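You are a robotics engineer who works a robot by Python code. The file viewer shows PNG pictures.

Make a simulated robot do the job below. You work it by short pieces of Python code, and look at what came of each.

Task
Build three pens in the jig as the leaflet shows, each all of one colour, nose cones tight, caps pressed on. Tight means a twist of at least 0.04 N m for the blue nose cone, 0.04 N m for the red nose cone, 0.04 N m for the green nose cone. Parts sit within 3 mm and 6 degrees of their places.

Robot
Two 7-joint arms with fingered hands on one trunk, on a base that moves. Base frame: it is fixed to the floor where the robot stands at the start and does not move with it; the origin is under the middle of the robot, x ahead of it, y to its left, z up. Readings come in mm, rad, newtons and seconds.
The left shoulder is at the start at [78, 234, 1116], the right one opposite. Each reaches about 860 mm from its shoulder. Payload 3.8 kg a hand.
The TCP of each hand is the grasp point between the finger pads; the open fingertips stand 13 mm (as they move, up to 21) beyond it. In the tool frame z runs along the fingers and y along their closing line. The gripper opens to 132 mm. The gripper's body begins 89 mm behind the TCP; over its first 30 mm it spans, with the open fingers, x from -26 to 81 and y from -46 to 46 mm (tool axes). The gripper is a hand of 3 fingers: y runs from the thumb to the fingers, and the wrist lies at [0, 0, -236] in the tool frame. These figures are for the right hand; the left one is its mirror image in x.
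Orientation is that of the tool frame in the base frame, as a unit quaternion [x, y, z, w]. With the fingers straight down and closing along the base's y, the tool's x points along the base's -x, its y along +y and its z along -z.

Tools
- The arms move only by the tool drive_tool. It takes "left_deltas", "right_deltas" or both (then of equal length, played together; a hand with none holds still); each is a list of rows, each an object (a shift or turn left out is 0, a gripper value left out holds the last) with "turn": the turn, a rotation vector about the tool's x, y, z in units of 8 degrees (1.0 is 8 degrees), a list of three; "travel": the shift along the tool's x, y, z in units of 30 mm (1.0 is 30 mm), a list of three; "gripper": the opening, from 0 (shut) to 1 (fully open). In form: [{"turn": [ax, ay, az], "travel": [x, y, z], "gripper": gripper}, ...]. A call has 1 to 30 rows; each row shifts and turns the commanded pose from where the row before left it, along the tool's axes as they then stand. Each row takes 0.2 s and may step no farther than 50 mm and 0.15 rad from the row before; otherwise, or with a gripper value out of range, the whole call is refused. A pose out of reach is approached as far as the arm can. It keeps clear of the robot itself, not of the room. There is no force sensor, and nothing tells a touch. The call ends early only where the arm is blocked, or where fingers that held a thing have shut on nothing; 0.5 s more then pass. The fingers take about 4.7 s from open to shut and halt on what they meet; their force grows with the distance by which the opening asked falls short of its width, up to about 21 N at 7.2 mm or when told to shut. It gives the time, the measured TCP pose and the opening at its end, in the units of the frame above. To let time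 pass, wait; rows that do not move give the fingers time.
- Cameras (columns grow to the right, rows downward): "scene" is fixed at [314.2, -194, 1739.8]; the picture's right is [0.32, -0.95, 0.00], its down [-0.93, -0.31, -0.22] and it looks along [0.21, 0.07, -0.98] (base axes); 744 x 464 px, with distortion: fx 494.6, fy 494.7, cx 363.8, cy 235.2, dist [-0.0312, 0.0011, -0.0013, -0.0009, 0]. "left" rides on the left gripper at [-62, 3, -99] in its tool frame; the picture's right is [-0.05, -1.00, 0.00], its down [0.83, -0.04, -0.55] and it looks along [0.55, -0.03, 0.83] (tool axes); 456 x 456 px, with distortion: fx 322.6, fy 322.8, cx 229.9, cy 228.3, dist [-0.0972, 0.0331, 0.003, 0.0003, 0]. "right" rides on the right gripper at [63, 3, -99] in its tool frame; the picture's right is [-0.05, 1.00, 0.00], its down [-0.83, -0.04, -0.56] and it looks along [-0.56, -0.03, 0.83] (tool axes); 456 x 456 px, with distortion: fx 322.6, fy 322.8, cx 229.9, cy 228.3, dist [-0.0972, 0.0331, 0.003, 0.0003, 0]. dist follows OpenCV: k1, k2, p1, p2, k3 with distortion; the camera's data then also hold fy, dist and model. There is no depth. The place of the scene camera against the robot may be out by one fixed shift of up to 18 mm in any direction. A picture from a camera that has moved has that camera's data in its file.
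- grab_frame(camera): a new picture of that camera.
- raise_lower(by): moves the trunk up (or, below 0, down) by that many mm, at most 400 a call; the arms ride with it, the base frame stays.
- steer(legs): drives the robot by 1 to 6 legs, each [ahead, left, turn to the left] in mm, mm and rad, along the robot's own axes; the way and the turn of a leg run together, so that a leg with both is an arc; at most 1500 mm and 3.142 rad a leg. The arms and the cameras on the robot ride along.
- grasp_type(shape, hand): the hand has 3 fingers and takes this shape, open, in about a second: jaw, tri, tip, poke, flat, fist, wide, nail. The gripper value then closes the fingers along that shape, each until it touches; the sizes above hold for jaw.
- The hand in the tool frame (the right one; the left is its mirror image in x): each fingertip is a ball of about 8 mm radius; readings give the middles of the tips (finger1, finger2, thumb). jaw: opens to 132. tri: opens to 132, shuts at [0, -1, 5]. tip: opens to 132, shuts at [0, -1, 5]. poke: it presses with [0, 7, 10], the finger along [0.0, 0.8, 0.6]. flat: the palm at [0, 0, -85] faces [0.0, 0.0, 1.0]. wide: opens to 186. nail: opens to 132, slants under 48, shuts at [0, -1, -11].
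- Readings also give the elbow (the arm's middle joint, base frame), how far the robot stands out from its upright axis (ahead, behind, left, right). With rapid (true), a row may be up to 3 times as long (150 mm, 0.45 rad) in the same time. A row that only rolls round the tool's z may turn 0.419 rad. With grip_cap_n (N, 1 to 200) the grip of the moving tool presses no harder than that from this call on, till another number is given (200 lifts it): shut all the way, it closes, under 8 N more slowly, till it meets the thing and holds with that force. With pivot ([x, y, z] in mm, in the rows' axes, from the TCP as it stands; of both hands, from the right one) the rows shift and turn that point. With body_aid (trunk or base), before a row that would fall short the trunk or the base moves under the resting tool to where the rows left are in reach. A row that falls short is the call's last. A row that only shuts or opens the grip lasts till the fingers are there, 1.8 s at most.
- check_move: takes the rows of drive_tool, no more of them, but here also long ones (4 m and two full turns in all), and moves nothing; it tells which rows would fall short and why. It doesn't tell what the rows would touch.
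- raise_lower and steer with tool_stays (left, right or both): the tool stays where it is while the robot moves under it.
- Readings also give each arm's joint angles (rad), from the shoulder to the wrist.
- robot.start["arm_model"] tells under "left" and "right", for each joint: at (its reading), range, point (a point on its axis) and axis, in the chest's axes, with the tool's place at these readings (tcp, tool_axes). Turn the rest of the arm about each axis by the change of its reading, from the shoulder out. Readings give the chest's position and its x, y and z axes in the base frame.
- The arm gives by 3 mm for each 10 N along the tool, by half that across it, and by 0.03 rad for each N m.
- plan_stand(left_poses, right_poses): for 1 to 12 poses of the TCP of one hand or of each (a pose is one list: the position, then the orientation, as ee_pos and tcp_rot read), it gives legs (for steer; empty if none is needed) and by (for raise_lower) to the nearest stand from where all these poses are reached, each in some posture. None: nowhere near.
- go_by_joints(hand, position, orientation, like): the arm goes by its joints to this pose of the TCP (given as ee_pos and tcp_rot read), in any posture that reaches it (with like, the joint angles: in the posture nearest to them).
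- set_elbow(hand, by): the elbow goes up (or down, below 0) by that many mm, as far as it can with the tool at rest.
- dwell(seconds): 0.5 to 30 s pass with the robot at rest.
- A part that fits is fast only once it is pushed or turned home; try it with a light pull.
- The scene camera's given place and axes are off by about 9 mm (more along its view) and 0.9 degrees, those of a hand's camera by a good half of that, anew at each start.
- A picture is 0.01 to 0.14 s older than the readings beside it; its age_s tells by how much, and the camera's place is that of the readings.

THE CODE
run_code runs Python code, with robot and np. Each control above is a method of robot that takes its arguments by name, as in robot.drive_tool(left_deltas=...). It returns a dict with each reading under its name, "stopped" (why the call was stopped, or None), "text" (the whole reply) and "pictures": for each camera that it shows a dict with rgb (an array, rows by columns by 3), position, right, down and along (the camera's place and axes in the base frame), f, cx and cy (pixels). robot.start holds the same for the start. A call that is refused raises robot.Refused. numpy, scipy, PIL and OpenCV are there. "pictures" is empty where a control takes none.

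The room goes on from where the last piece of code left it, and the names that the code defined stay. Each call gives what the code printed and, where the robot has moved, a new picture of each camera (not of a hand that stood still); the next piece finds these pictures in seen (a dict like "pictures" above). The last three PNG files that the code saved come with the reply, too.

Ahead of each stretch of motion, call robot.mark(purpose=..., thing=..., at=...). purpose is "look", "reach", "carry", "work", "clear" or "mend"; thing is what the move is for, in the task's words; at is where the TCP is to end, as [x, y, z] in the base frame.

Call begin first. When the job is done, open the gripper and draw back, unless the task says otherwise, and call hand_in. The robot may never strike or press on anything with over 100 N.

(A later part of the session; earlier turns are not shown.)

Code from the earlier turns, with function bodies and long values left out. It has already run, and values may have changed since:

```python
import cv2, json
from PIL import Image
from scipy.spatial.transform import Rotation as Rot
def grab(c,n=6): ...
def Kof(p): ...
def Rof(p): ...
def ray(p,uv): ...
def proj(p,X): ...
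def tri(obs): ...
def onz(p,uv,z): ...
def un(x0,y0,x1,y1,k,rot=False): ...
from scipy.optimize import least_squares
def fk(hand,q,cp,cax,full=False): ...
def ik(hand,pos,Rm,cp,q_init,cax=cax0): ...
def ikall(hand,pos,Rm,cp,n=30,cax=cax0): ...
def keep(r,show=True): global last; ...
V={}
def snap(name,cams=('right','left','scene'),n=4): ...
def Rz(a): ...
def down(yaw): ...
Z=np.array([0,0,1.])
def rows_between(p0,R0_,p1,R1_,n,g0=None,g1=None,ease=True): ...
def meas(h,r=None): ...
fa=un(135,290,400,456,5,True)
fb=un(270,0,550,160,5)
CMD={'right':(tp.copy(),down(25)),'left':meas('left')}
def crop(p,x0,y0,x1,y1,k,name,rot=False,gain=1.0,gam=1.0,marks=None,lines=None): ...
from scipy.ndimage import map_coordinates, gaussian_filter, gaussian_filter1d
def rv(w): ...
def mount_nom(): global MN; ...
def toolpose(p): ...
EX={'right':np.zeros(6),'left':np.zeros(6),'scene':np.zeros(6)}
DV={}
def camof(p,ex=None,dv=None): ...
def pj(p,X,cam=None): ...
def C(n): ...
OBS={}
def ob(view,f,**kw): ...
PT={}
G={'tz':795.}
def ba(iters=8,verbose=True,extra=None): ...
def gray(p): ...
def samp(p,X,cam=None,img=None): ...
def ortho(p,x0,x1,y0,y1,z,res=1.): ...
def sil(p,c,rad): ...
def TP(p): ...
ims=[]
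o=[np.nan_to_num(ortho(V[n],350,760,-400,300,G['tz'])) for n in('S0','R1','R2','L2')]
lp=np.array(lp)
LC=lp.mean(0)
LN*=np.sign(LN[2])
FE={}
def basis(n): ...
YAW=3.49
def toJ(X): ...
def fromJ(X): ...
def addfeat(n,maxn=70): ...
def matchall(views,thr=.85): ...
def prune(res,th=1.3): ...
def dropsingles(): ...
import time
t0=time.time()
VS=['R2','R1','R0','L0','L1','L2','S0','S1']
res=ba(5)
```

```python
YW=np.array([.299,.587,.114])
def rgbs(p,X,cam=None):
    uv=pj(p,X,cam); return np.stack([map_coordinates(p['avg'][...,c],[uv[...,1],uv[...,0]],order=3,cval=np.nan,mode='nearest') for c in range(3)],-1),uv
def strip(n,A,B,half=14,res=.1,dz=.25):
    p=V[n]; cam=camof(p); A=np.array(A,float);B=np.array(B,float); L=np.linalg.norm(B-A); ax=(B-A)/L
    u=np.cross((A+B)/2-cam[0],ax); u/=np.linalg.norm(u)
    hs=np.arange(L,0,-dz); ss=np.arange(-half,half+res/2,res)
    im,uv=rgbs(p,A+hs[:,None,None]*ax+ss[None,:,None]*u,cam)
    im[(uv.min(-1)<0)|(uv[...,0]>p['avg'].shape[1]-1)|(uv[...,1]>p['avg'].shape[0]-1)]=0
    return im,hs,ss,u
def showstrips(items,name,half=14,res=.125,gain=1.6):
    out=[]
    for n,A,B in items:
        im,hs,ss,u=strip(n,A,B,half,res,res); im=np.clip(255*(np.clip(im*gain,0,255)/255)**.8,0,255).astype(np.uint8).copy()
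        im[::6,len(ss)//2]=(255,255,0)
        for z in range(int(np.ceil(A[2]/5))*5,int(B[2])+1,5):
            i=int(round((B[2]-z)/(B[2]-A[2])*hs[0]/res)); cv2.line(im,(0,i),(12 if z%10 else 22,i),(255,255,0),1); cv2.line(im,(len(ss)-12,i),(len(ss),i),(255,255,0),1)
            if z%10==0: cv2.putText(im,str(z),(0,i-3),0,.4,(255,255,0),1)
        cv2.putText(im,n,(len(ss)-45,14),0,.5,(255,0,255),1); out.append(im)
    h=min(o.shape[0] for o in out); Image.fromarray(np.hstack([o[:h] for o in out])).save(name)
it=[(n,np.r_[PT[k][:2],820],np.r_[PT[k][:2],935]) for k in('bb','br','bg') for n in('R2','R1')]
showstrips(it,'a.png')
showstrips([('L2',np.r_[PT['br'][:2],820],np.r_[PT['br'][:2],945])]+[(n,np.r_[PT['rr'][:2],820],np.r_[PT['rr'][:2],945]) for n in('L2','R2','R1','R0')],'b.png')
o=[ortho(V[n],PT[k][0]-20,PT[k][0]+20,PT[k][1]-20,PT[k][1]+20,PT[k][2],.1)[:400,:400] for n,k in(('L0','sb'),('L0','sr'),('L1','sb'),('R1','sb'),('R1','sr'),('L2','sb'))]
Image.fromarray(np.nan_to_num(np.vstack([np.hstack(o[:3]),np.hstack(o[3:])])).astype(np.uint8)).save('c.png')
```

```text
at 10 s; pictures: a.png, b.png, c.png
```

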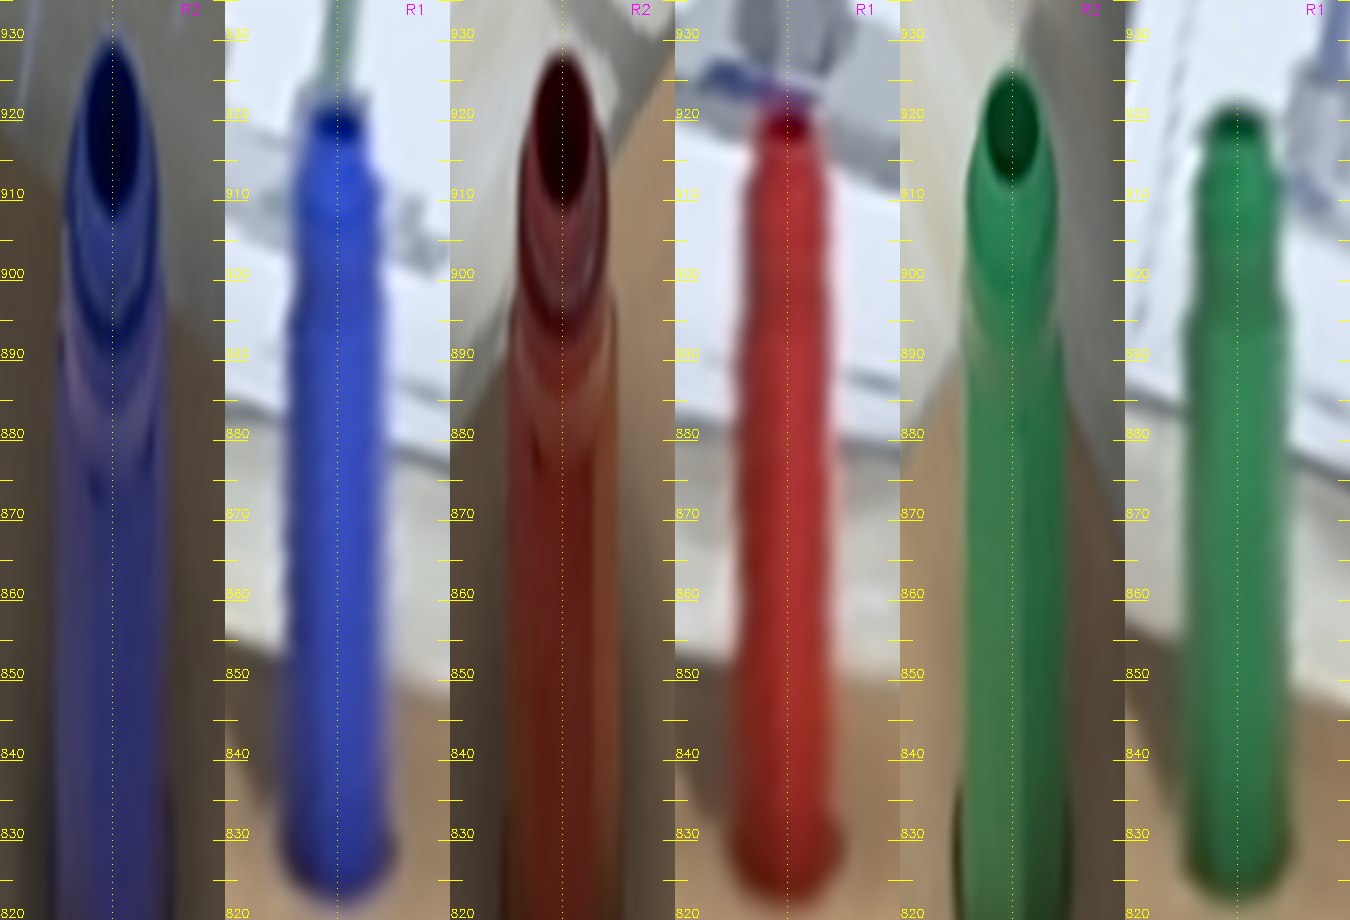

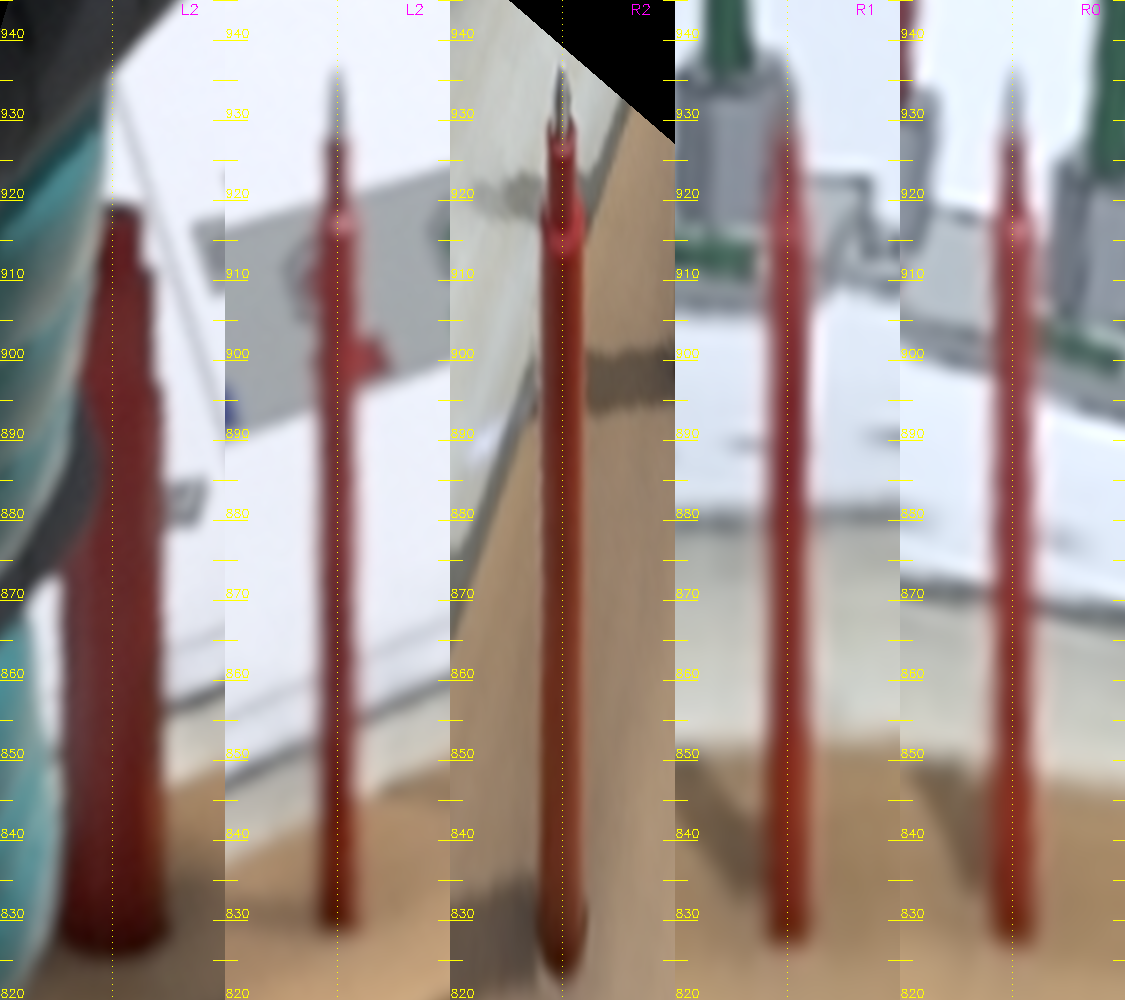

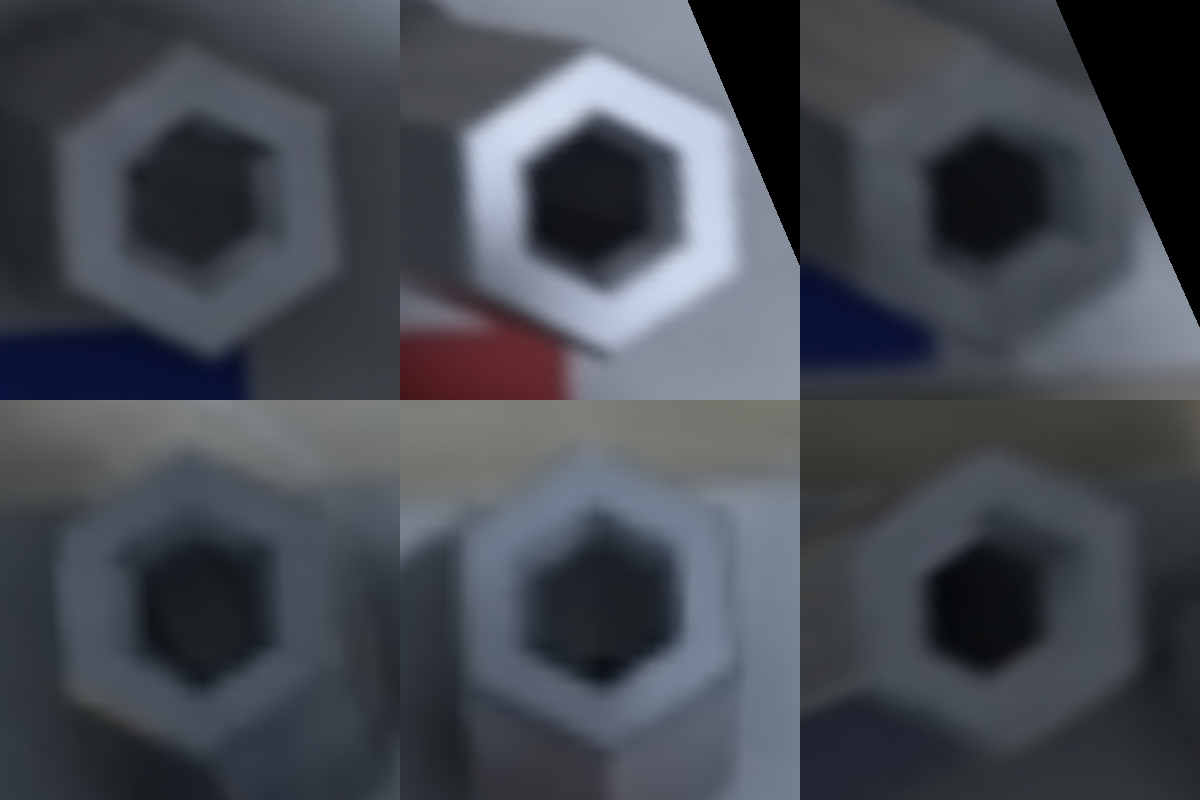

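```python
def path_rows(p0,R0_,wps,R1_=None,step=28.,g=None,nmin=2,rstep=.11,blend=18.):
    # one flowing path through the way points, corners rounded, eased at both ends
    pts=[np.array(p0,float)]+[np.array(w,float) for w in wps]; R1_=R0_ if R1_ is None else R1_
    poly=[pts[0]]
    for i in range(1,len(pts)-1):
        a,b,c=pts[i-1],pts[i],pts[i+1]; la,lc=np.linalg.norm(a-b),np.linalg.norm(c-b); d=min(blend,la/2,lc/2)
        A=b+(a-b)/la*d; B=b+(c-b)/lc*d
        poly+=[(1-t)**2*A+2*t*(1-t)*b+t*t*B for t in np.linspace(0,1,8)]
    poly=np.array(poly+[pts[-1]]); sL=np.r_[0,np.cumsum(np.linalg.norm(np.diff(poly,axis=0),axis=1)+1e-9)]
    w=Rot.from_matrix(R0_.T@R1_).as_rotvec(); n=int(max(nmin,np.ceil(sL[-1]/step),np.ceil(np.linalg.norm(w)/rstep)))
    out=[];pp,Rp=pts[0],R0_
    for i in range(1,n+1):
        u=i/n
        if n>2: u=.4*u+.6*(3*u*u-2*u**3)
        p=np.array([np.interp(u*sL[-1],sL,poly[:,k]) for k in range(3)]); Rn=R0_@rv(w*u)
        row={'travel':list(map(float,Rp.T@(p-pp)/30)),'turn':list(map(float,np.degrees(Rot.from_matrix(Rp.T@Rn).as_rotvec())/8))}
        if g is not None: row['gripper']=float(g/132)
        out.append(row); pp,Rp=p,Rn
    return out
def endof(rows,p,Rm):
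    for r_ in rows:
        p=p+Rm@(30*np.array(r_.get('travel',[0,0,0.]))); Rm=Rm@rv(np.radians(8*np.array(r_.get('turn',[0,0,0.]))))
    return p,Rm
def yawof(Rm): return np.degrees(np.arctan2(-Rm[1,0],-Rm[0,0]))
def run(rows,**kw):
    r=keep(robot.drive_tool(right_deltas=rows,**kw),False); CMD['right']=endof(rows,*CMD['right']); last['cmd']=CMD['right']
    t,Rm=meas('right'); c,Rc=CMD['right']
    print('t',r['clock'],'stop',r['stopped'],'cmd',c,'err',t-c,'rot',1e3*Rot.from_matrix(Rm@Rc.T).as_rotvec(),'w',r['right_gripper_width'],'q',r['right_joint angles'])
    if r['stopped']: print(r['text']); raise RuntimeError('stopped')
    return r
def go(wps,Rm=None,cap=None,**kw):
    if np.ndim(wps)==1: wps=[wps]
    if Rm is not None and np.ndim(Rm)==0: Rm=down(Rm)
    return run(path_rows(*CMD['right'],wps,Rm,**kw),**({'grip_cap_n':cap} if cap else {}))
def grip(w,cap=None,n=1):
    r=run([{'gripper':w/132}]*n,**({'grip_cap_n':cap} if cap else {})); print('  tips',r['right_fingertips']); return r
def mark(pu,th,at): robot.mark(purpose=pu,thing=th,at=[round(float(x),1) for x in at])
def look(name,cams=('right',),add=True,verbose=False):
    snap(name,cams); mount_nom(); new=[c[0].upper()+name for c in cams]
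    for v in new:
        if v not in VS: VS.append(v)
    matchall(VS); 
    if add:
        for v in new:
            if v[0]=='R': addfeat(v)
        matchall(VS)
    dropsingles(); res=ba(4,False); prune(res); dropsingles(); res=ba(4,verbose)
    sc=np.array([1,1,1,1e3,1e3,1e3])
    for v in new:
        if V[v]['cam']=='scene': continue
        t,Rm=TP(V[v]); print(v,'n',len(res[v][0]) if v in res else 0,'tcp',t,'z',1e3*Rm[:2,2],'yaw',round(yawof(Rm),2),'dv',DV.get(v,np.zeros(6))*sc)
    print('EXr',EX['right']*sc,'tz',round(G['tz'],2))
YB=63.5
tgt=np.r_[PT['bb'][:2],945]-down(YB)@[0,2,0]
mark('reach','blue barrel',np.r_[tgt[:2],888])
r=keep(robot.grasp_type(shape='tri',hand='right'))
go(tgt,YB,g=30,nmin=10); print(last['right_fingertips'])
look('3')
```

```text
stopped: None clock 11.1
  right [651.0, 10.4, 992.7] [-0.217, 0.976, 0.002, -0.001] 132.0 [2.269, 0.784, -1.656, 1.199, -1.147, 1.518, 1.979]
  left [411.2, 61.5, 958.2] [0.802, -0.562, 0.164, 0.115] 131.9 [1.991, 0.869, -1.197, 2.292, -1.62, 1.26, 2.258]
  tips [[11.6, 73.3, 5.0], [-12.1, 74.4, 5.5], [0.2, -74.8, 3.4]] chest [92.5, 100.4, 1107.3]
t 13.6 stop None cmd [647.41   7.31 945.  ] err [ 0.29 -1.11 -0.6 ] rot [-0.4   4.45  1.71] w 29.9 q [2.162, 0.803, -1.606, 1.281, -1.244, 1.464, 1.361]
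[[11.7, 22.4, 3.9], [-12.2, 20.9, 4.6], [-0.3, -24.2, 4.5]]
R3 n 23 tcp [648.     6.61 944.58] z [-2.87  0.83] yaw 63.53 dv [ 0.05 -0.08  0.01  0.37 -0.07 -0.24]
EXr [ 1.79  1.27 -6.31  4.25 -7.66 -2.03] tz 800.41
at 14 s; pictures: scene, right
```

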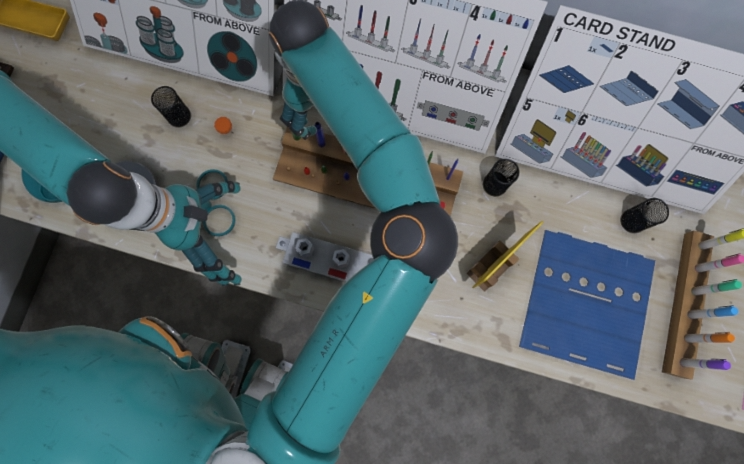

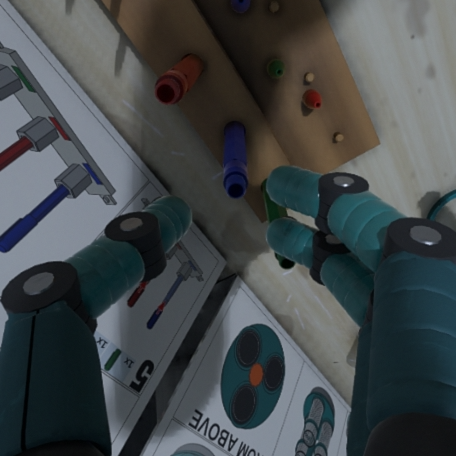

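```python
def blob(n,X,rad,dark=True):
    # centre of a dark disc lying level at X
    p=V[n]; X=np.array(X,float); cam=camof(p); t=np.linspace(0,2*np.pi,36,endpoint=False); rs=np.linspace(rad*.45,rad*1.5,40)
    D=np.c_[np.cos(t),np.sin(t),0*t]
    for it in range(4):
        im,_=rgbs(p,X+rs[None,:,None]*D[:,None,:],cam); g=np.gradient(gaussian_filter1d(im@YW,1.5,axis=1),axis=1)*(1 if dark else -1)
        rr=rs[g.argmax(1)]; A=np.c_[D[:,:2],np.ones(36)]
        o=least_squares(lambda x:A@x-rr,[0,0,rad],loss='cauchy',f_scale=.1).x; X[:2]+=o[:2]
    return pj(p,X,cam),X,o[2]
for n,ks in(('R2',['bb','br','bg','nr','ng','nb']),('R3',['bb','br','nr','ng'])):
    for k in ks:
        uv,X,rad=blob(n,PT[k],3.3 if k[0]=='b' else 1.3); print(n,k,X-PT[k],round(rad,2)); OBS[(n,k)]=(uv,.2)
res=ba(4); print(PT['bb'],PT['br'],PT['bg'])
t,Rm=TP(V['R3']); err=t-CMD['right'][0]; print('err',err)
tgt=np.r_[PT['bb'][:2],891]-down(YB)@[0,3,0]
go(tgt-np.r_[err[:2],0]*.7,step=14)
look('4'); t,Rm=TP(V['R4']); uv,X,rad=blob('R4',PT['bb'],3.3); print(X-PT['bb'],rad,'in tool',Rm.T@(X-t))
```

```text
R2 bb [ 0.02 -0.07  0.  ] 3.49
R2 br [-0.04 -0.07  0.  ] 3.64
R2 bg [-0.17  0.1   0.  ] 3.47
R2 nr [-0.1   0.08  0.  ] 1.23
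R2 ng [0.01 0.03 0.  ] 1.27
R2 nb [-0.01 -0.03  0.  ] 1.15
R3 bb [0.09 0.26 0.  ] 3.55
R3 br [-0.17  0.34  0.  ] 3.42
R3 nr [-0.2   0.37  0.  ] 1.44
R3 ng [ 0.16 -0.31  0.  ] 0.97
right [ 1.96  1.45 -6.55  3.82 -7.83 -2.17] +- [0.48 0.58 1.68 0.89 1.04 1.37]
left [ 5.43  0.54  7.23 -1.41 -1.08  4.7 ] +- [0.53 0.4  1.68 1.09 1.38 1.21]
scene [ 11.98  -0.39 -19.77 -12.48  -6.66 -22.42] +- [1.35 1.07 1.72 1.42 0.99 1.39]
tz 800.7694421377745 1.8130914090770922 sr [ 449.35 -103.83  844.9 ] [0.49 0.51 1.8 ]
L0 37 med 0.14 [-0.17  0.29 -0.22  0.48  0.15 -0.36]
L1 42 med 0.16 [ 0.26 -0.33 -0.2  -0.61 -0.85 -0.57]
L2 86 med 0.13 [-0.04 -0.01  0.38 -0.81  0.14  0.74]
R0 136 med 0.09 [-0.26 -0.12  0.33  0.37  0.45 -0.97]
R1 186 med 0.09 [ 0.13 -0.16 -0.5  -0.91  0.56  0.18]
R2 68 med 0.06 [-0.01  0.44  0.25  0.22  0.08  0.62]
R3 27 med 0.09 [ 0.08 -0.12 -0.01  0.86 -0.27  0.11]
S0 201 med 0.07 [0. 0. 0. 0. 0. 0.]
S1 168 med 0.05 [0. 0. 0. 0. 0. 0.]
[645.21   8.28 920.69] [648.3  -41.5  920.69] [641.9   58.19 920.69]
err [ 0.62 -0.74 -0.44]
t 14.9 stop None cmd [647.47   7.46 891.  ] err [-0.17 -0.86 -1.  ] rot [-1.7  -1.05  1.71] w 29.7 q [2.08, 0.785, -1.632, 1.306, -1.299, 1.374, 1.382]
R4 n 13 tcp [648.     6.57 889.64] z [-0.34 -0.43] yaw 63.52 dv [-0.05 -0.38 -0.01 -0.44  0.59 -1.03]
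EXr [ 2.2   1.6  -7.38  4.   -7.76 -1.54] tz 801.64
[-0.24  0.24  0.  ] 3.6764262895601627 in tool [ -0.36   3.87 -31.92]
at 15 s; pictures: scene, right
```

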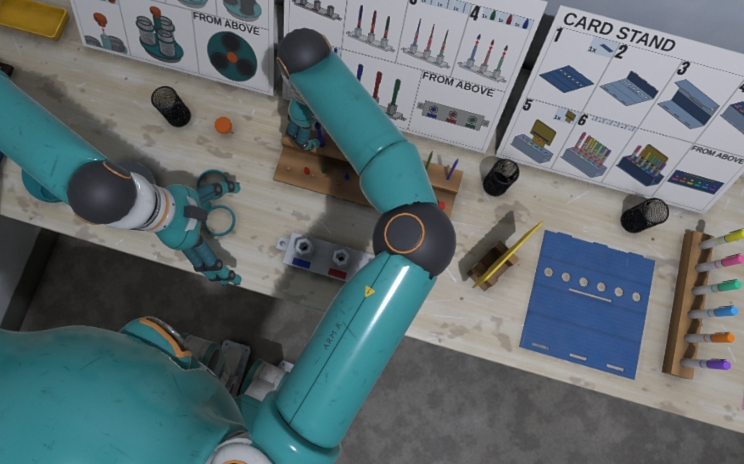

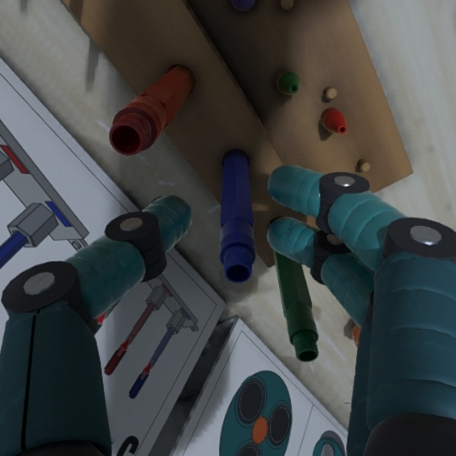

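```python
for k in('bb','br','bg'):
    uv,X,rad=blob('R4',PT[k],3.5); print(k,X-PT[k],rad); OBS[('R4',k)]=(uv,.4)
res=ba(4,False)
grip(0,cap=10,n=2)
look('5',add=False); t,Rm=TP(V['R5']); uv,X,rad=blob('R5',PT['bb'],3.5); print(X-PT['bb'],rad,'in tool',Rm.T@(X-t))
p=V['R5']; L=[sil(p,t+Rm@np.array(f),r_) for f,r_ in zip(p['r']['right_fingertips'],(8,8,9))]
crop(p,140,130,340,310,6,'a.png',gain=2,gam=.8,lines=L)
```

```text
bb [-0.29  0.24  0.  ] 3.6550796775418375
br [0.11 0.4  0.  ] 3.691621973064973
bg [ 0.08 -0.36  0.  ] 3.530146056864709
t 16.8 stop None cmd [647.47   7.46 891.  ] err [ 0.33 -0.56 -0.5 ] rot [0.   0.   1.71] w 0.3 q [2.08, 0.784, -1.63, 1.302, -1.297, 1.375, 1.381]
  tips [[12.0, 10.1, 5.0], [-12.0, 9.0, 5.1], [-0.2, -6.7, 4.4]]
R5 n 9 tcp [648.45   6.88 890.22] z [-1.13  0.36] yaw 63.52 dv [ 0.3  -0.24  0.27 -0.1  -0.31 -0.15]
EXr [ 2.47  1.49 -7.75  3.54 -7.74 -1.53] tz 801.8
[-0.5   1.35  0.  ] 2.973925778150239 in tool [ -0.75   4.97 -31.49]
at 17 s; pictures: scene, right, a.png
```

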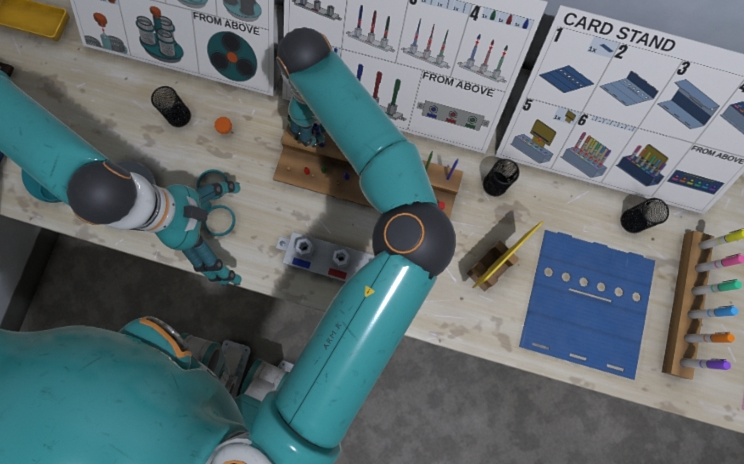

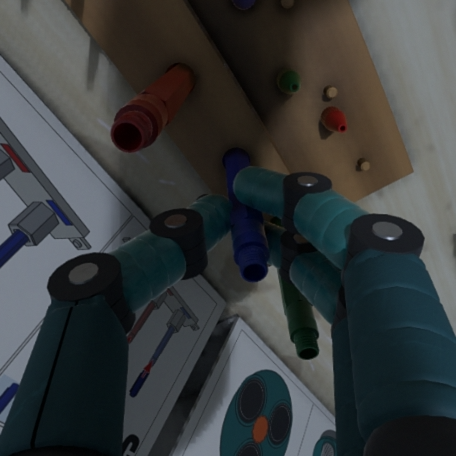

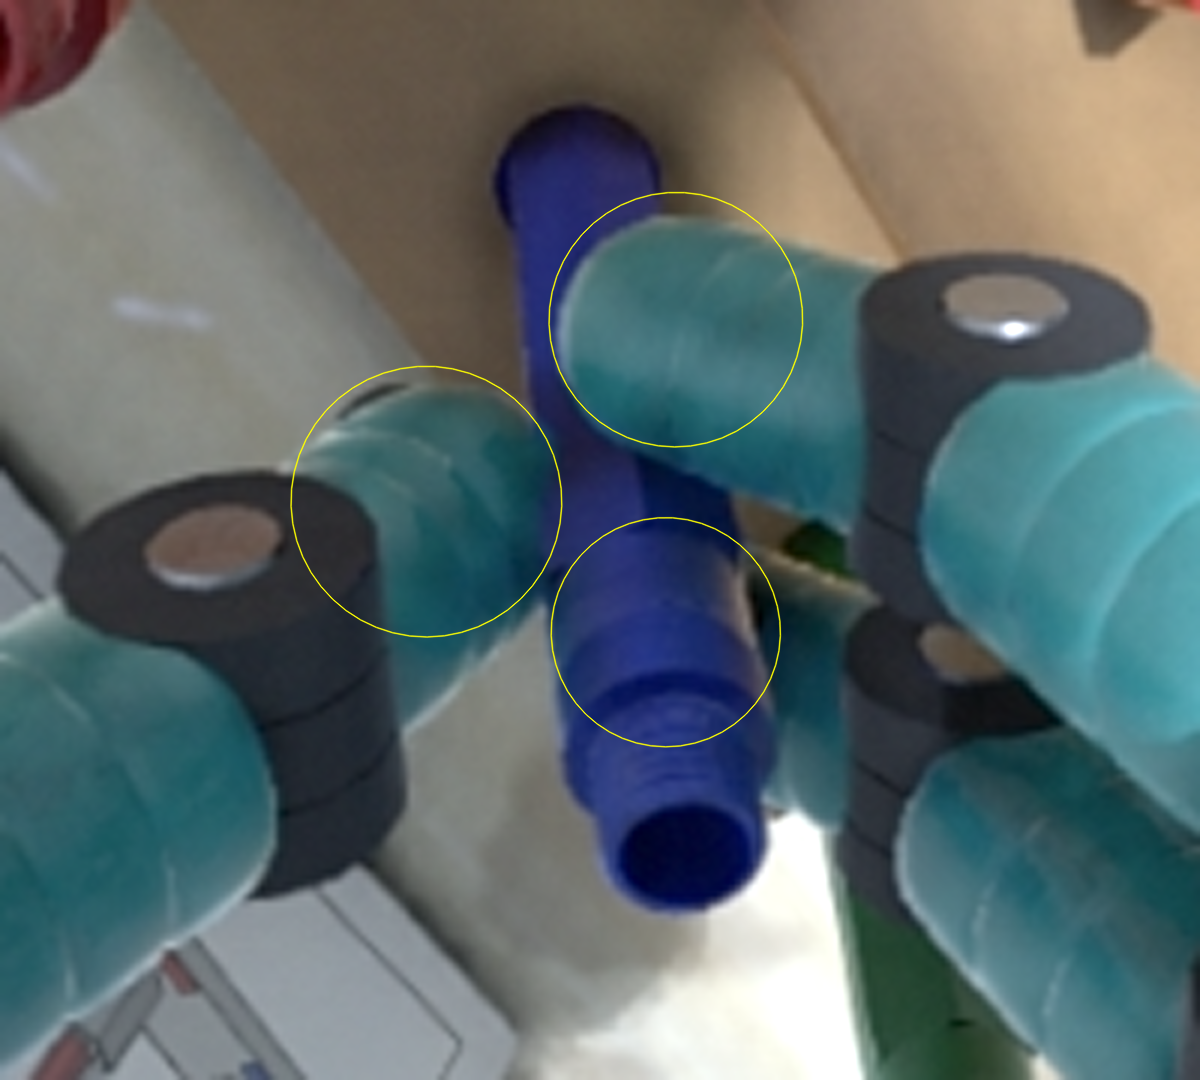

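```python
mark('carry','blue barrel',np.r_[PT['sb'][:2],895])
go(CMD['right'][0]+[0,0,16],step=8)
look('6',add=False)
im=[crop(V[n],180,130,320,300,5,None,gain=2,gam=.8) for n in('R5','R6')]
Image.fromarray(np.hstack(im)).save('a.png'); print(last['right_fingertips'])
```

```text
t 18.0 stop None cmd [647.47   7.46 907.  ] err [-0.27 -0.26 -0.7 ] rot [-1.7  -1.05  1.71] w 0.3 q [2.103, 0.791, -1.62, 1.3, -1.283, 1.403, 1.379]
R6 n 15 tcp [647.87   7.63 906.84] z [-0.03  0.2 ] yaw 63.51 dv [-0.09  0.19  0.19  0.75  0.53 -0.66]
EXr [ 2.49  1.36 -7.47  3.28 -7.69 -1.34] tz 801.36
[[12.0, 10.1, 5.0], [-12.2, 10.1, 4.4], [-0.2, -6.7, 4.4]]
at 18 s; pictures: scene, right, a.png
```

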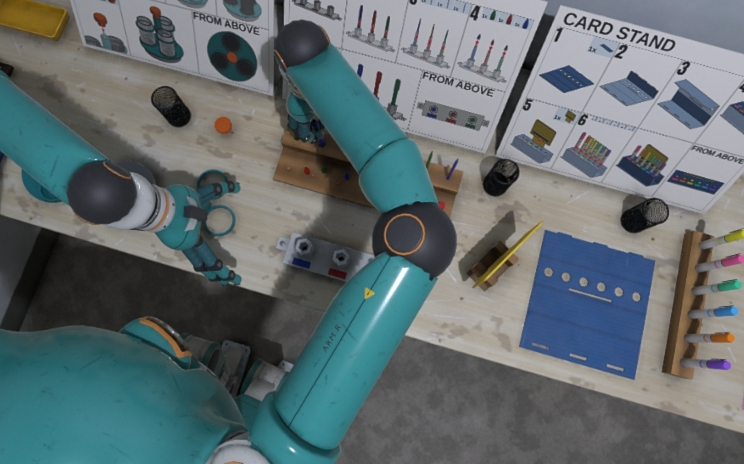

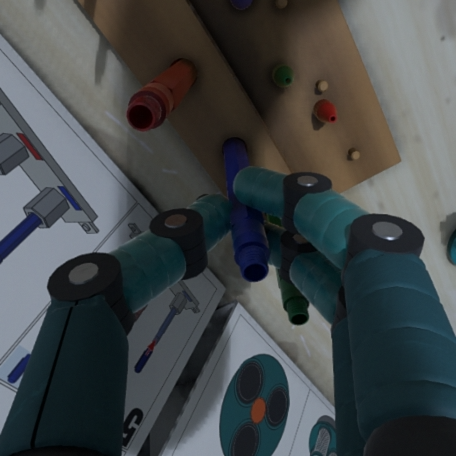

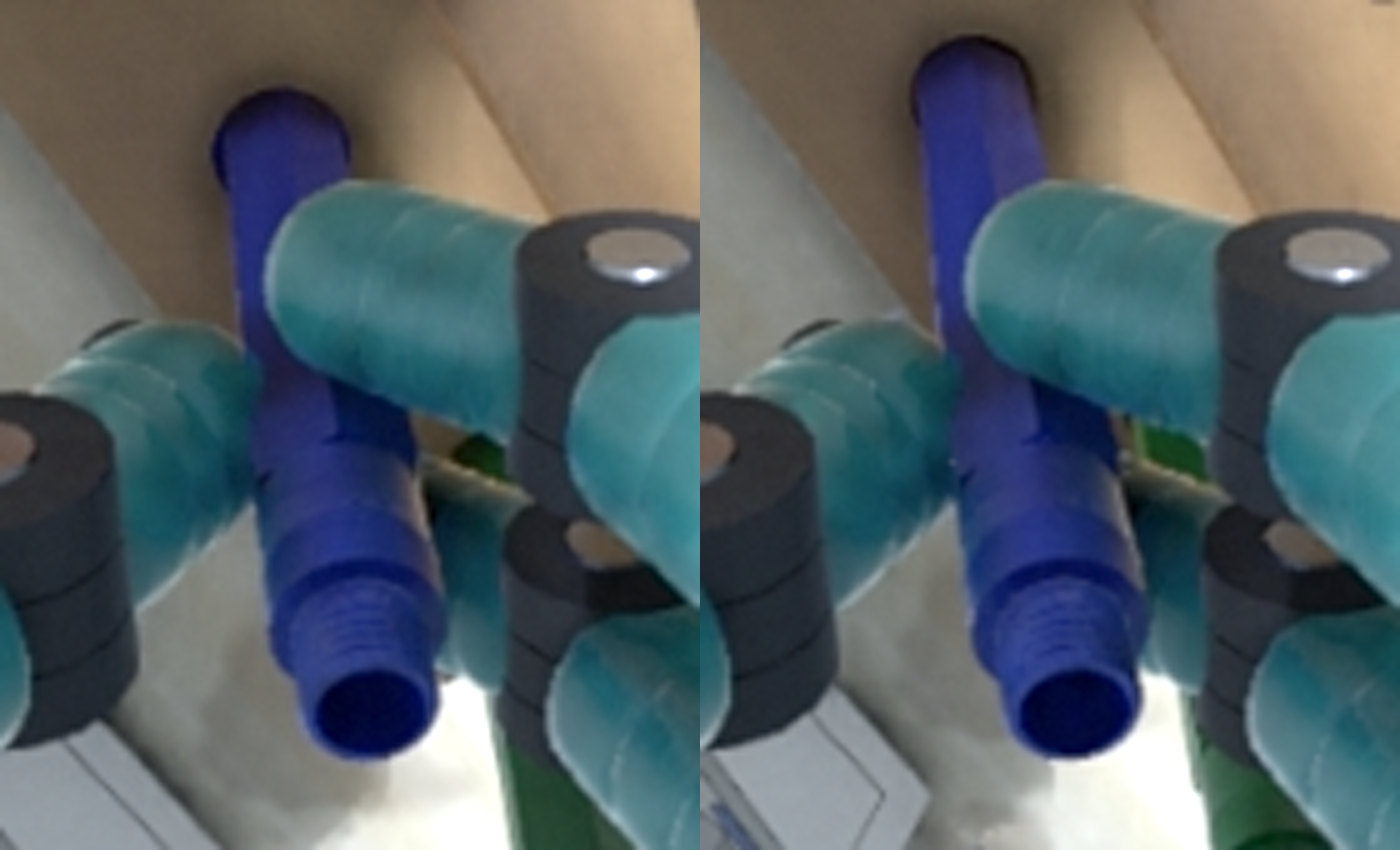

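```python
def align(Rm,ax_tool):
    a=Rm@ax_tool; a/=np.linalg.norm(a); w=np.cross(a,-Z); n=np.linalg.norm(w)
    return rv(w/n*np.arcsin(n))@Rm if n>1e-9 else Rm
t,Rm=TP(V['R6']); X=onz(C('R6'),(255.3,271.8),t[2]+31.5); uv,X,rad=blob('R6',X,3.5); top=Rm.T@(X-t); print(top,rad)
hole=Rm.T@(np.r_[PT['bb'][:2],831.5]-t); print(hole)
ax=(hole-top)/np.linalg.norm(hole-top); bot=top+113*ax; print(ax,bot)
Rg=align(down(YB),ax); tgt=PT['sb']+[0,0,16]-Rg@bot; print(tgt)
c=CMD['right'][0]
rows=path_rows(*CMD['right'],[c+[0,0,22]],step=11); p_,R_=endof(rows,*CMD['right'])
rows+=path_rows(p_,R_,[np.r_[c[:2],962],np.r_[tgt[:2]+[25,5],962],tgt],Rg,step=24,blend=25)
print(robot.check_move(right_deltas=rows)['text']); run(rows)
look('7',('right','left'),verbose=True)
A=np.r_[PT['sb'][:2],835];B=np.r_[PT['sb'][:2],985]
showstrips([('R7',A,B),('L7',A,B)],'a.png',half=20,res=.14)
```

```text
[ -0.51   8.75 -31.5 ] 3.6469576678041187
[ 0.67  2.86 75.34]
[ 0.01 -0.06  1.  ] [ 0.73  2.53 81.32]
[451.06 -37.4  942.6 ]
every row is in reach
right fingertips at the last pose, as now bent (base frame): [[437.0, -44.0, 938.0], [447.0, -22.0, 938.0], [457.0, -41.0, 938.0]]
t 21.0 stop None cmd [451.06 -37.4  942.6 ] err [-0.16  1.3   1.1 ] rot [ 0.37 -1.76  1.67] w 0.0 q [2.201, 1.236, -1.571, 2.178, -1.232, 1.349, 1.815]
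right [ 2.37  1.05 -6.79  3.01 -7.47 -1.82] +- [0.35 0.42 1.36 0.74 0.9  1.12]
left [ 5.43  0.9   7.04 -1.49 -0.15  4.53] +- [0.45 0.34 1.35 0.88 1.16 0.98]
scene [ 11.07  -1.14 -18.92 -11.6   -6.81 -22.86] +- [1.24 0.92 1.44 1.33 0.89 1.14]
tz 800.4332815437103 1.4298479166567395 sr [ 449.32 -104.1   844.65] [0.37 0.4  1.44]
L0 37 med 0.13 [-0.19  0.19 -0.24  0.53  0.14 -0.42]
L1 43 med 0.16 [ 0.27 -0.28 -0.24 -0.41 -0.94 -0.55]
L2 87 med 0.13 [-0.04  0.04  0.27 -0.62  0.27  0.39]
L7 44 med 0.07 [-0.07 -0.05  0.16 -0.22 -0.37  0.51]
R0 136 med 0.1 [-0.35 -0.21  0.2  -0.    0.8  -0.54]
R1 186 med 0.09 [ 0.05 -0.19 -0.59 -1.04  0.85  0.76]
R2 73 med 0.08 [ 0.15  0.81  0.14  0.1  -0.13  1.16]
R3 29 med 0.1 [-0.    0.23 -0.13  0.49 -0.83  0.53]
R4 16 med 0.13 [-0.18 -0.56 -0.12  0.45  0.72 -0.51]
R5 9 med 0.08 [ 0.28 -0.35  0.2  -0.26 -0.26 -0.1 ]
R6 15 med 0.06 [-0.12  0.13  0.13  0.65  0.54 -0.6 ]
R7 22 med 0.13 [ 0.17  0.24  0.24  0.29 -0.   -0.77]
S0 203 med 0.07 [0. 0. 0. 0. 0. 0.]
S1 171 med 0.06 [0. 0. 0. 0. 0. 0.]
R7 n 22 tcp [451.04 -36.49 943.39] z [-44.27  35.93] yaw 63.49 dv [ 0.17  0.24  0.24  0.29 -0.   -0.77]
L7 n 44 tcp [411.18  61.34 958.42] z [ 134.85 -367.87] yaw 110.04 dv [-0.07 -0.05  0.16 -0.22 -0.37  0.51]
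EXr [ 2.37  1.05 -6.79  3.01 -7.47 -1.82] tz 800.43
at 21 s; pictures: scene, right, a.png
```

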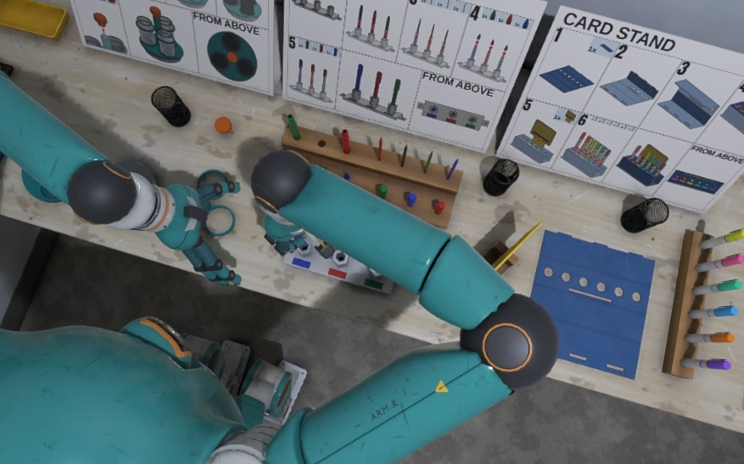

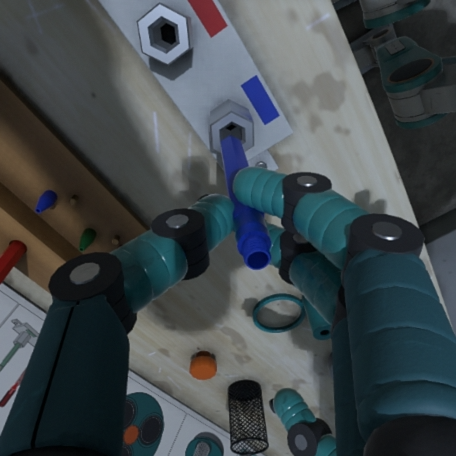

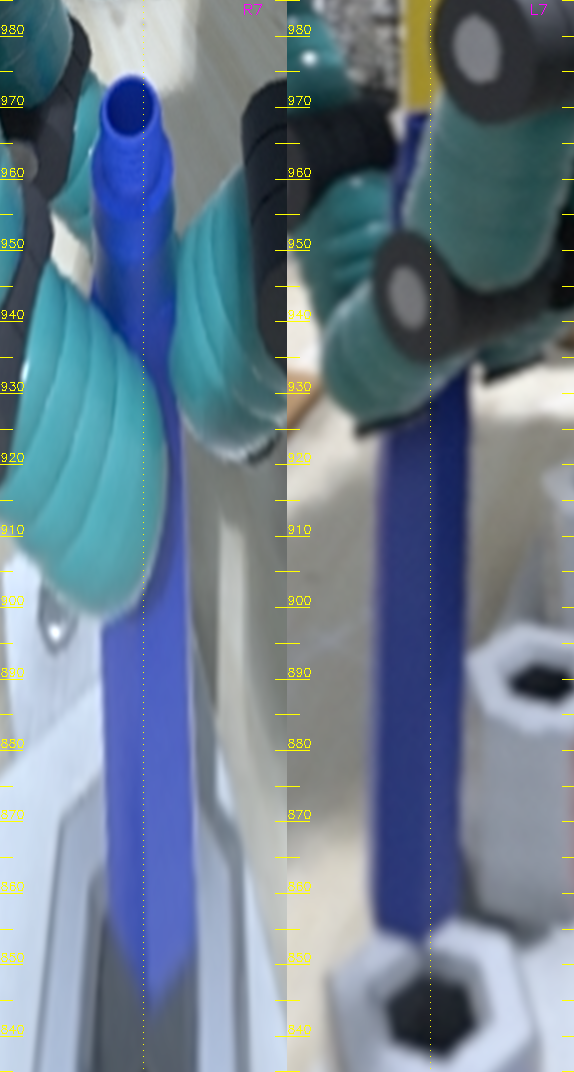

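```python
def solve2(items,X):
    U=[];b=[]
    for n,s_ in items:
        u=np.cross(np.array(X)-camof(V[n])[0],Z); U.append(u[:2]/np.linalg.norm(u)); b.append(s_)
    return np.r_[np.linalg.lstsq(np.array(U),b,rcond=None)[0],0]+X
sb=PT['sb']; Bw=solve2([('R7',1.2),('L7',-2.2)],np.r_[sb[:2],857]); Tw=solve2([('R7',-1.7),('L7',-0.1)],np.r_[sb[:2],970]); print(Bw,Tw)
def correct(Bw,Tw,goal):
    # commanded pose that brings the foot Bw to goal with the rod upright
    c,Rc=CMD['right']; dR=align(np.eye(3),Bw-Tw); return np.array(goal)+dR@(c-Bw),dR@Rc
p1,R1_=correct(Bw,Tw,np.r_[sb[:2],850])
rows=path_rows(*CMD['right'],[p1],R1_,nmin=2)+path_rows(p1,R1_,[p1-[0,0,17]],step=4.5)
run(rows); look('8',('right','left'),add=False); print(last['right_fingertips'])
showstrips([('R8',A-[0,0,15],B-[0,0,15]),('L8',A-[0,0,15],B-[0,0,15])],'a.png',half=20,res=.14)
```

```text
[446.88 -32.93 857.  ] [444.19 -31.82 970.  ]
t 22.8 stop None cmd [451.29 -39.67 918.43] err [-0.59 -0.13 -0.13] rot [ 1.87 -1.97  0.09] w 0.0 q [2.171, 1.236, -1.621, 2.182, -1.267, 1.295, 1.798]
R8 n 16 tcp [451.22 -40.17 918.07] z [-64.82  44.64] yaw 63.48 dv [ 0.22 -0.39 -0.51 -0.8  -0.1   0.56]
L8 n 40 tcp [411.21  61.46 958.39] z [ 134.53 -368.1 ] yaw 110.03 dv [-0.02  0.    0.1  -0.06 -0.09  0.74]
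EXr [ 2.55  1.12 -7.27  3.17 -7.72 -1.28] tz 801.06
[[12.0, 10.1, 5.0], [-12.4, 9.1, 5.2], [1.0, -6.2, 4.6]]
at 23 s; pictures: scene, right, a.png
```

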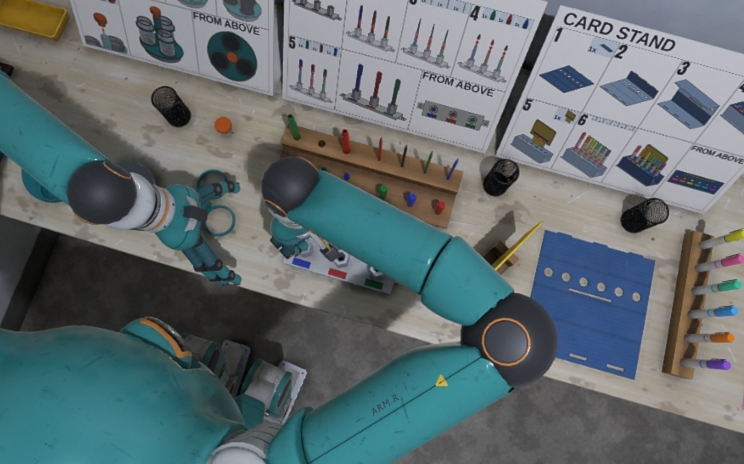

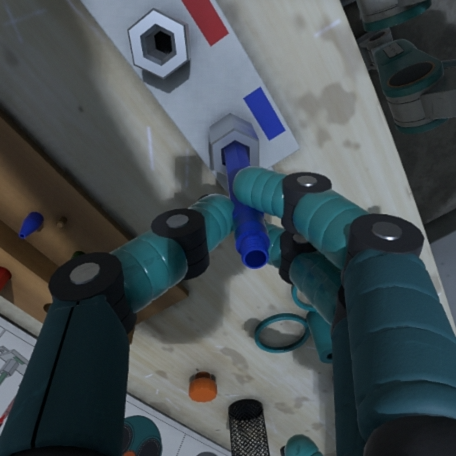

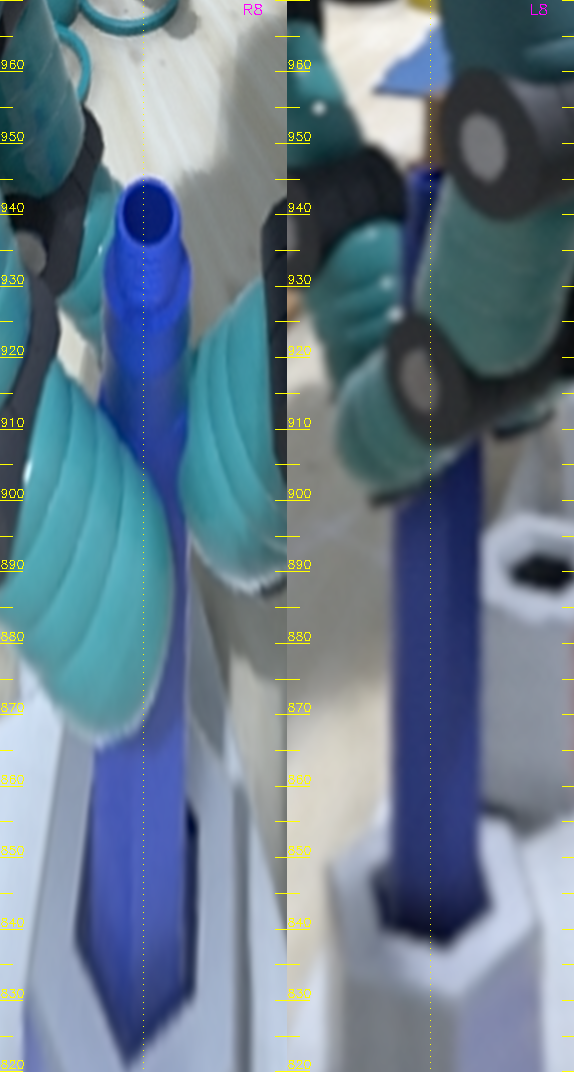

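```python
c=CMD['right'][0]
go([c+[.4,1.1,-5],c+[.4,1.1,-24]],step=4.5)
look('9',('right','left'),add=False); print(last['right_fingertips'])
showstrips([('R9',A-[0,0,25],B-[0,0,35]),('L9',A-[0,0,25],B-[0,0,35])],'a.png',half=20,res=.14)
```

```text
t 24.3 stop None cmd [451.69 -38.57 894.43] err [-0.69  0.07  1.87] rot [ 1.3  -4.69  1.1 ] w 0.0 q [2.128, 1.215, -1.641, 2.185, -1.325, 1.258, 1.817]
R9 n 16 tcp [451.33 -38.37 896.05] z [-62.98  45.42] yaw 63.52 dv [ 0.46  0.34 -0.03  0.28 -0.34 -0.1 ]
L9 n 40 tcp [410.99  61.42 958.52] z [ 134.76 -368.19] yaw 110.01 dv [ 0.06 -0.06  0.04  0.09 -0.24  0.67]
EXr [ 2.54  0.91 -7.03  3.03 -7.61 -1.55] tz 800.71
[[12.5, 9.1, 5.6], [-12.4, 9.1, 5.2], [1.0, -6.2, 4.6]]
at 24 s; pictures: scene, right, a.png
```

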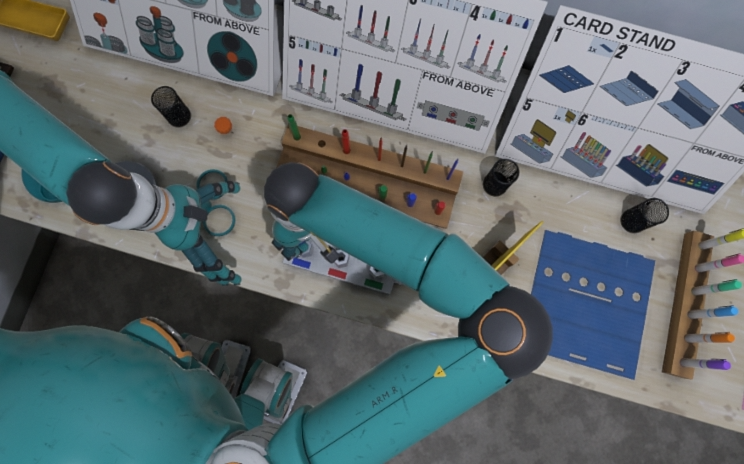

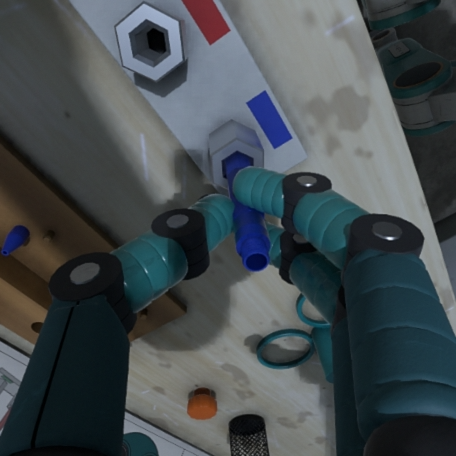

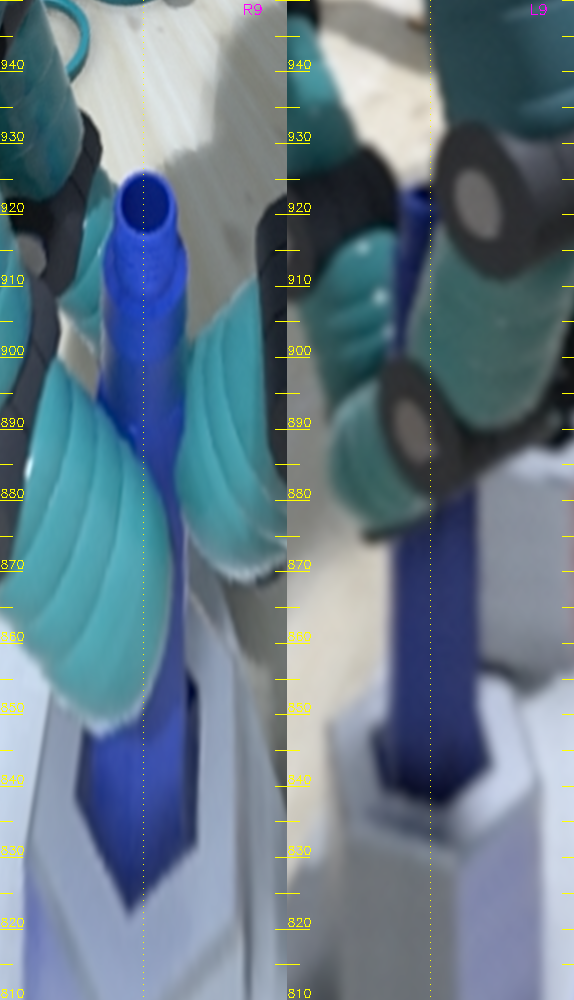

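```python
c=CMD['right'][0]; mark('clear','blue barrel',np.r_[c[:2],955])
grip(16)
tgt=np.r_[PT['br'][:2],946]-down(YB)@[0,6.8,0]+[-.5,.6,0]
go(np.r_[c[:2],945],g=32,step=17)
mark('reach','red barrel',np.r_[tgt[:2],890])
go([np.r_[c[:2]+[20,0],958],np.r_[tgt[:2]-[15,0],958],tgt],YB,step=28)
look('10',('right','left'))
for k in('br','nb','ng','nr'):
    try:
        uv,X,rad=blob('R10',PT[k],3.5 if k[0]=='b' else 1.3); print(k,uv,X-PT[k],rad)
    except Exception as e: print(k,e)
showstrips([('L10',A-[0,0,25],B-[0,0,45])]+[(n,np.r_[PT[k][:2],800],np.r_[PT[k][:2],930]) for k in('nr','nb') for n in('L2','L10')],'a.png',half=16,res=.14)
```

```text
t 25.4 stop None cmd [451.69 -38.57 894.43] err [-1.59 -1.63 -0.53] rot [ 1.94 -1.94  1.14] w 19.9 q [2.126, 1.213, -1.642, 2.187, -1.326, 1.257, 1.819]
  tips [[12.1, 19.4, 4.4], [-11.8, 18.4, 5.5], [0.2, -15.7, 3.9]]
t 26.4 stop None cmd [451.69 -38.57 945.  ] err [-0.29  0.97 -0.3 ] rot [-0.23  1.43  0.24] w 33.1 q [2.203, 1.243, -1.571, 2.159, -1.203, 1.356, 1.787]
t 28.3 stop None cmd [654.06 -44.17 946.  ] err [ 1.44 -0.23  2.6 ] rot [ 0.   -0.    1.71] w 33.1 q [2.136, 0.913, -1.588, 1.307, -1.264, 1.487, 1.283]
R10 n 41 tcp [654.76 -44.57 948.17] z [0.04 0.2 ] yaw 63.6 dv [-0.26  0.44 -0.5   0.32  0.82  0.72]
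L10 n 54 tcp [411.29  61.4  958.38] z [ 134.28 -367.89] yaw 110.01 dv [ 0.07 -0.05  0.07  0.37  0.03  0.59]
EXr [ 2.67  0.83 -6.66  2.66 -7.71 -1.28] tz 800.32
br [244.55 185.43] [-0.25 -0.14  0.  ] 3.437789786332937
nb [289.51  75.58] [-0.1  0.   0. ] 1.7042748551096973
ng [318.99 135.11] [-0.07  0.13  0.  ] 1.1961012445714168
nr [351.18 162.03] [ 0.1  -0.21  0.  ] 1.233420560546081
at 28 s; pictures: scene, right, a.png
```

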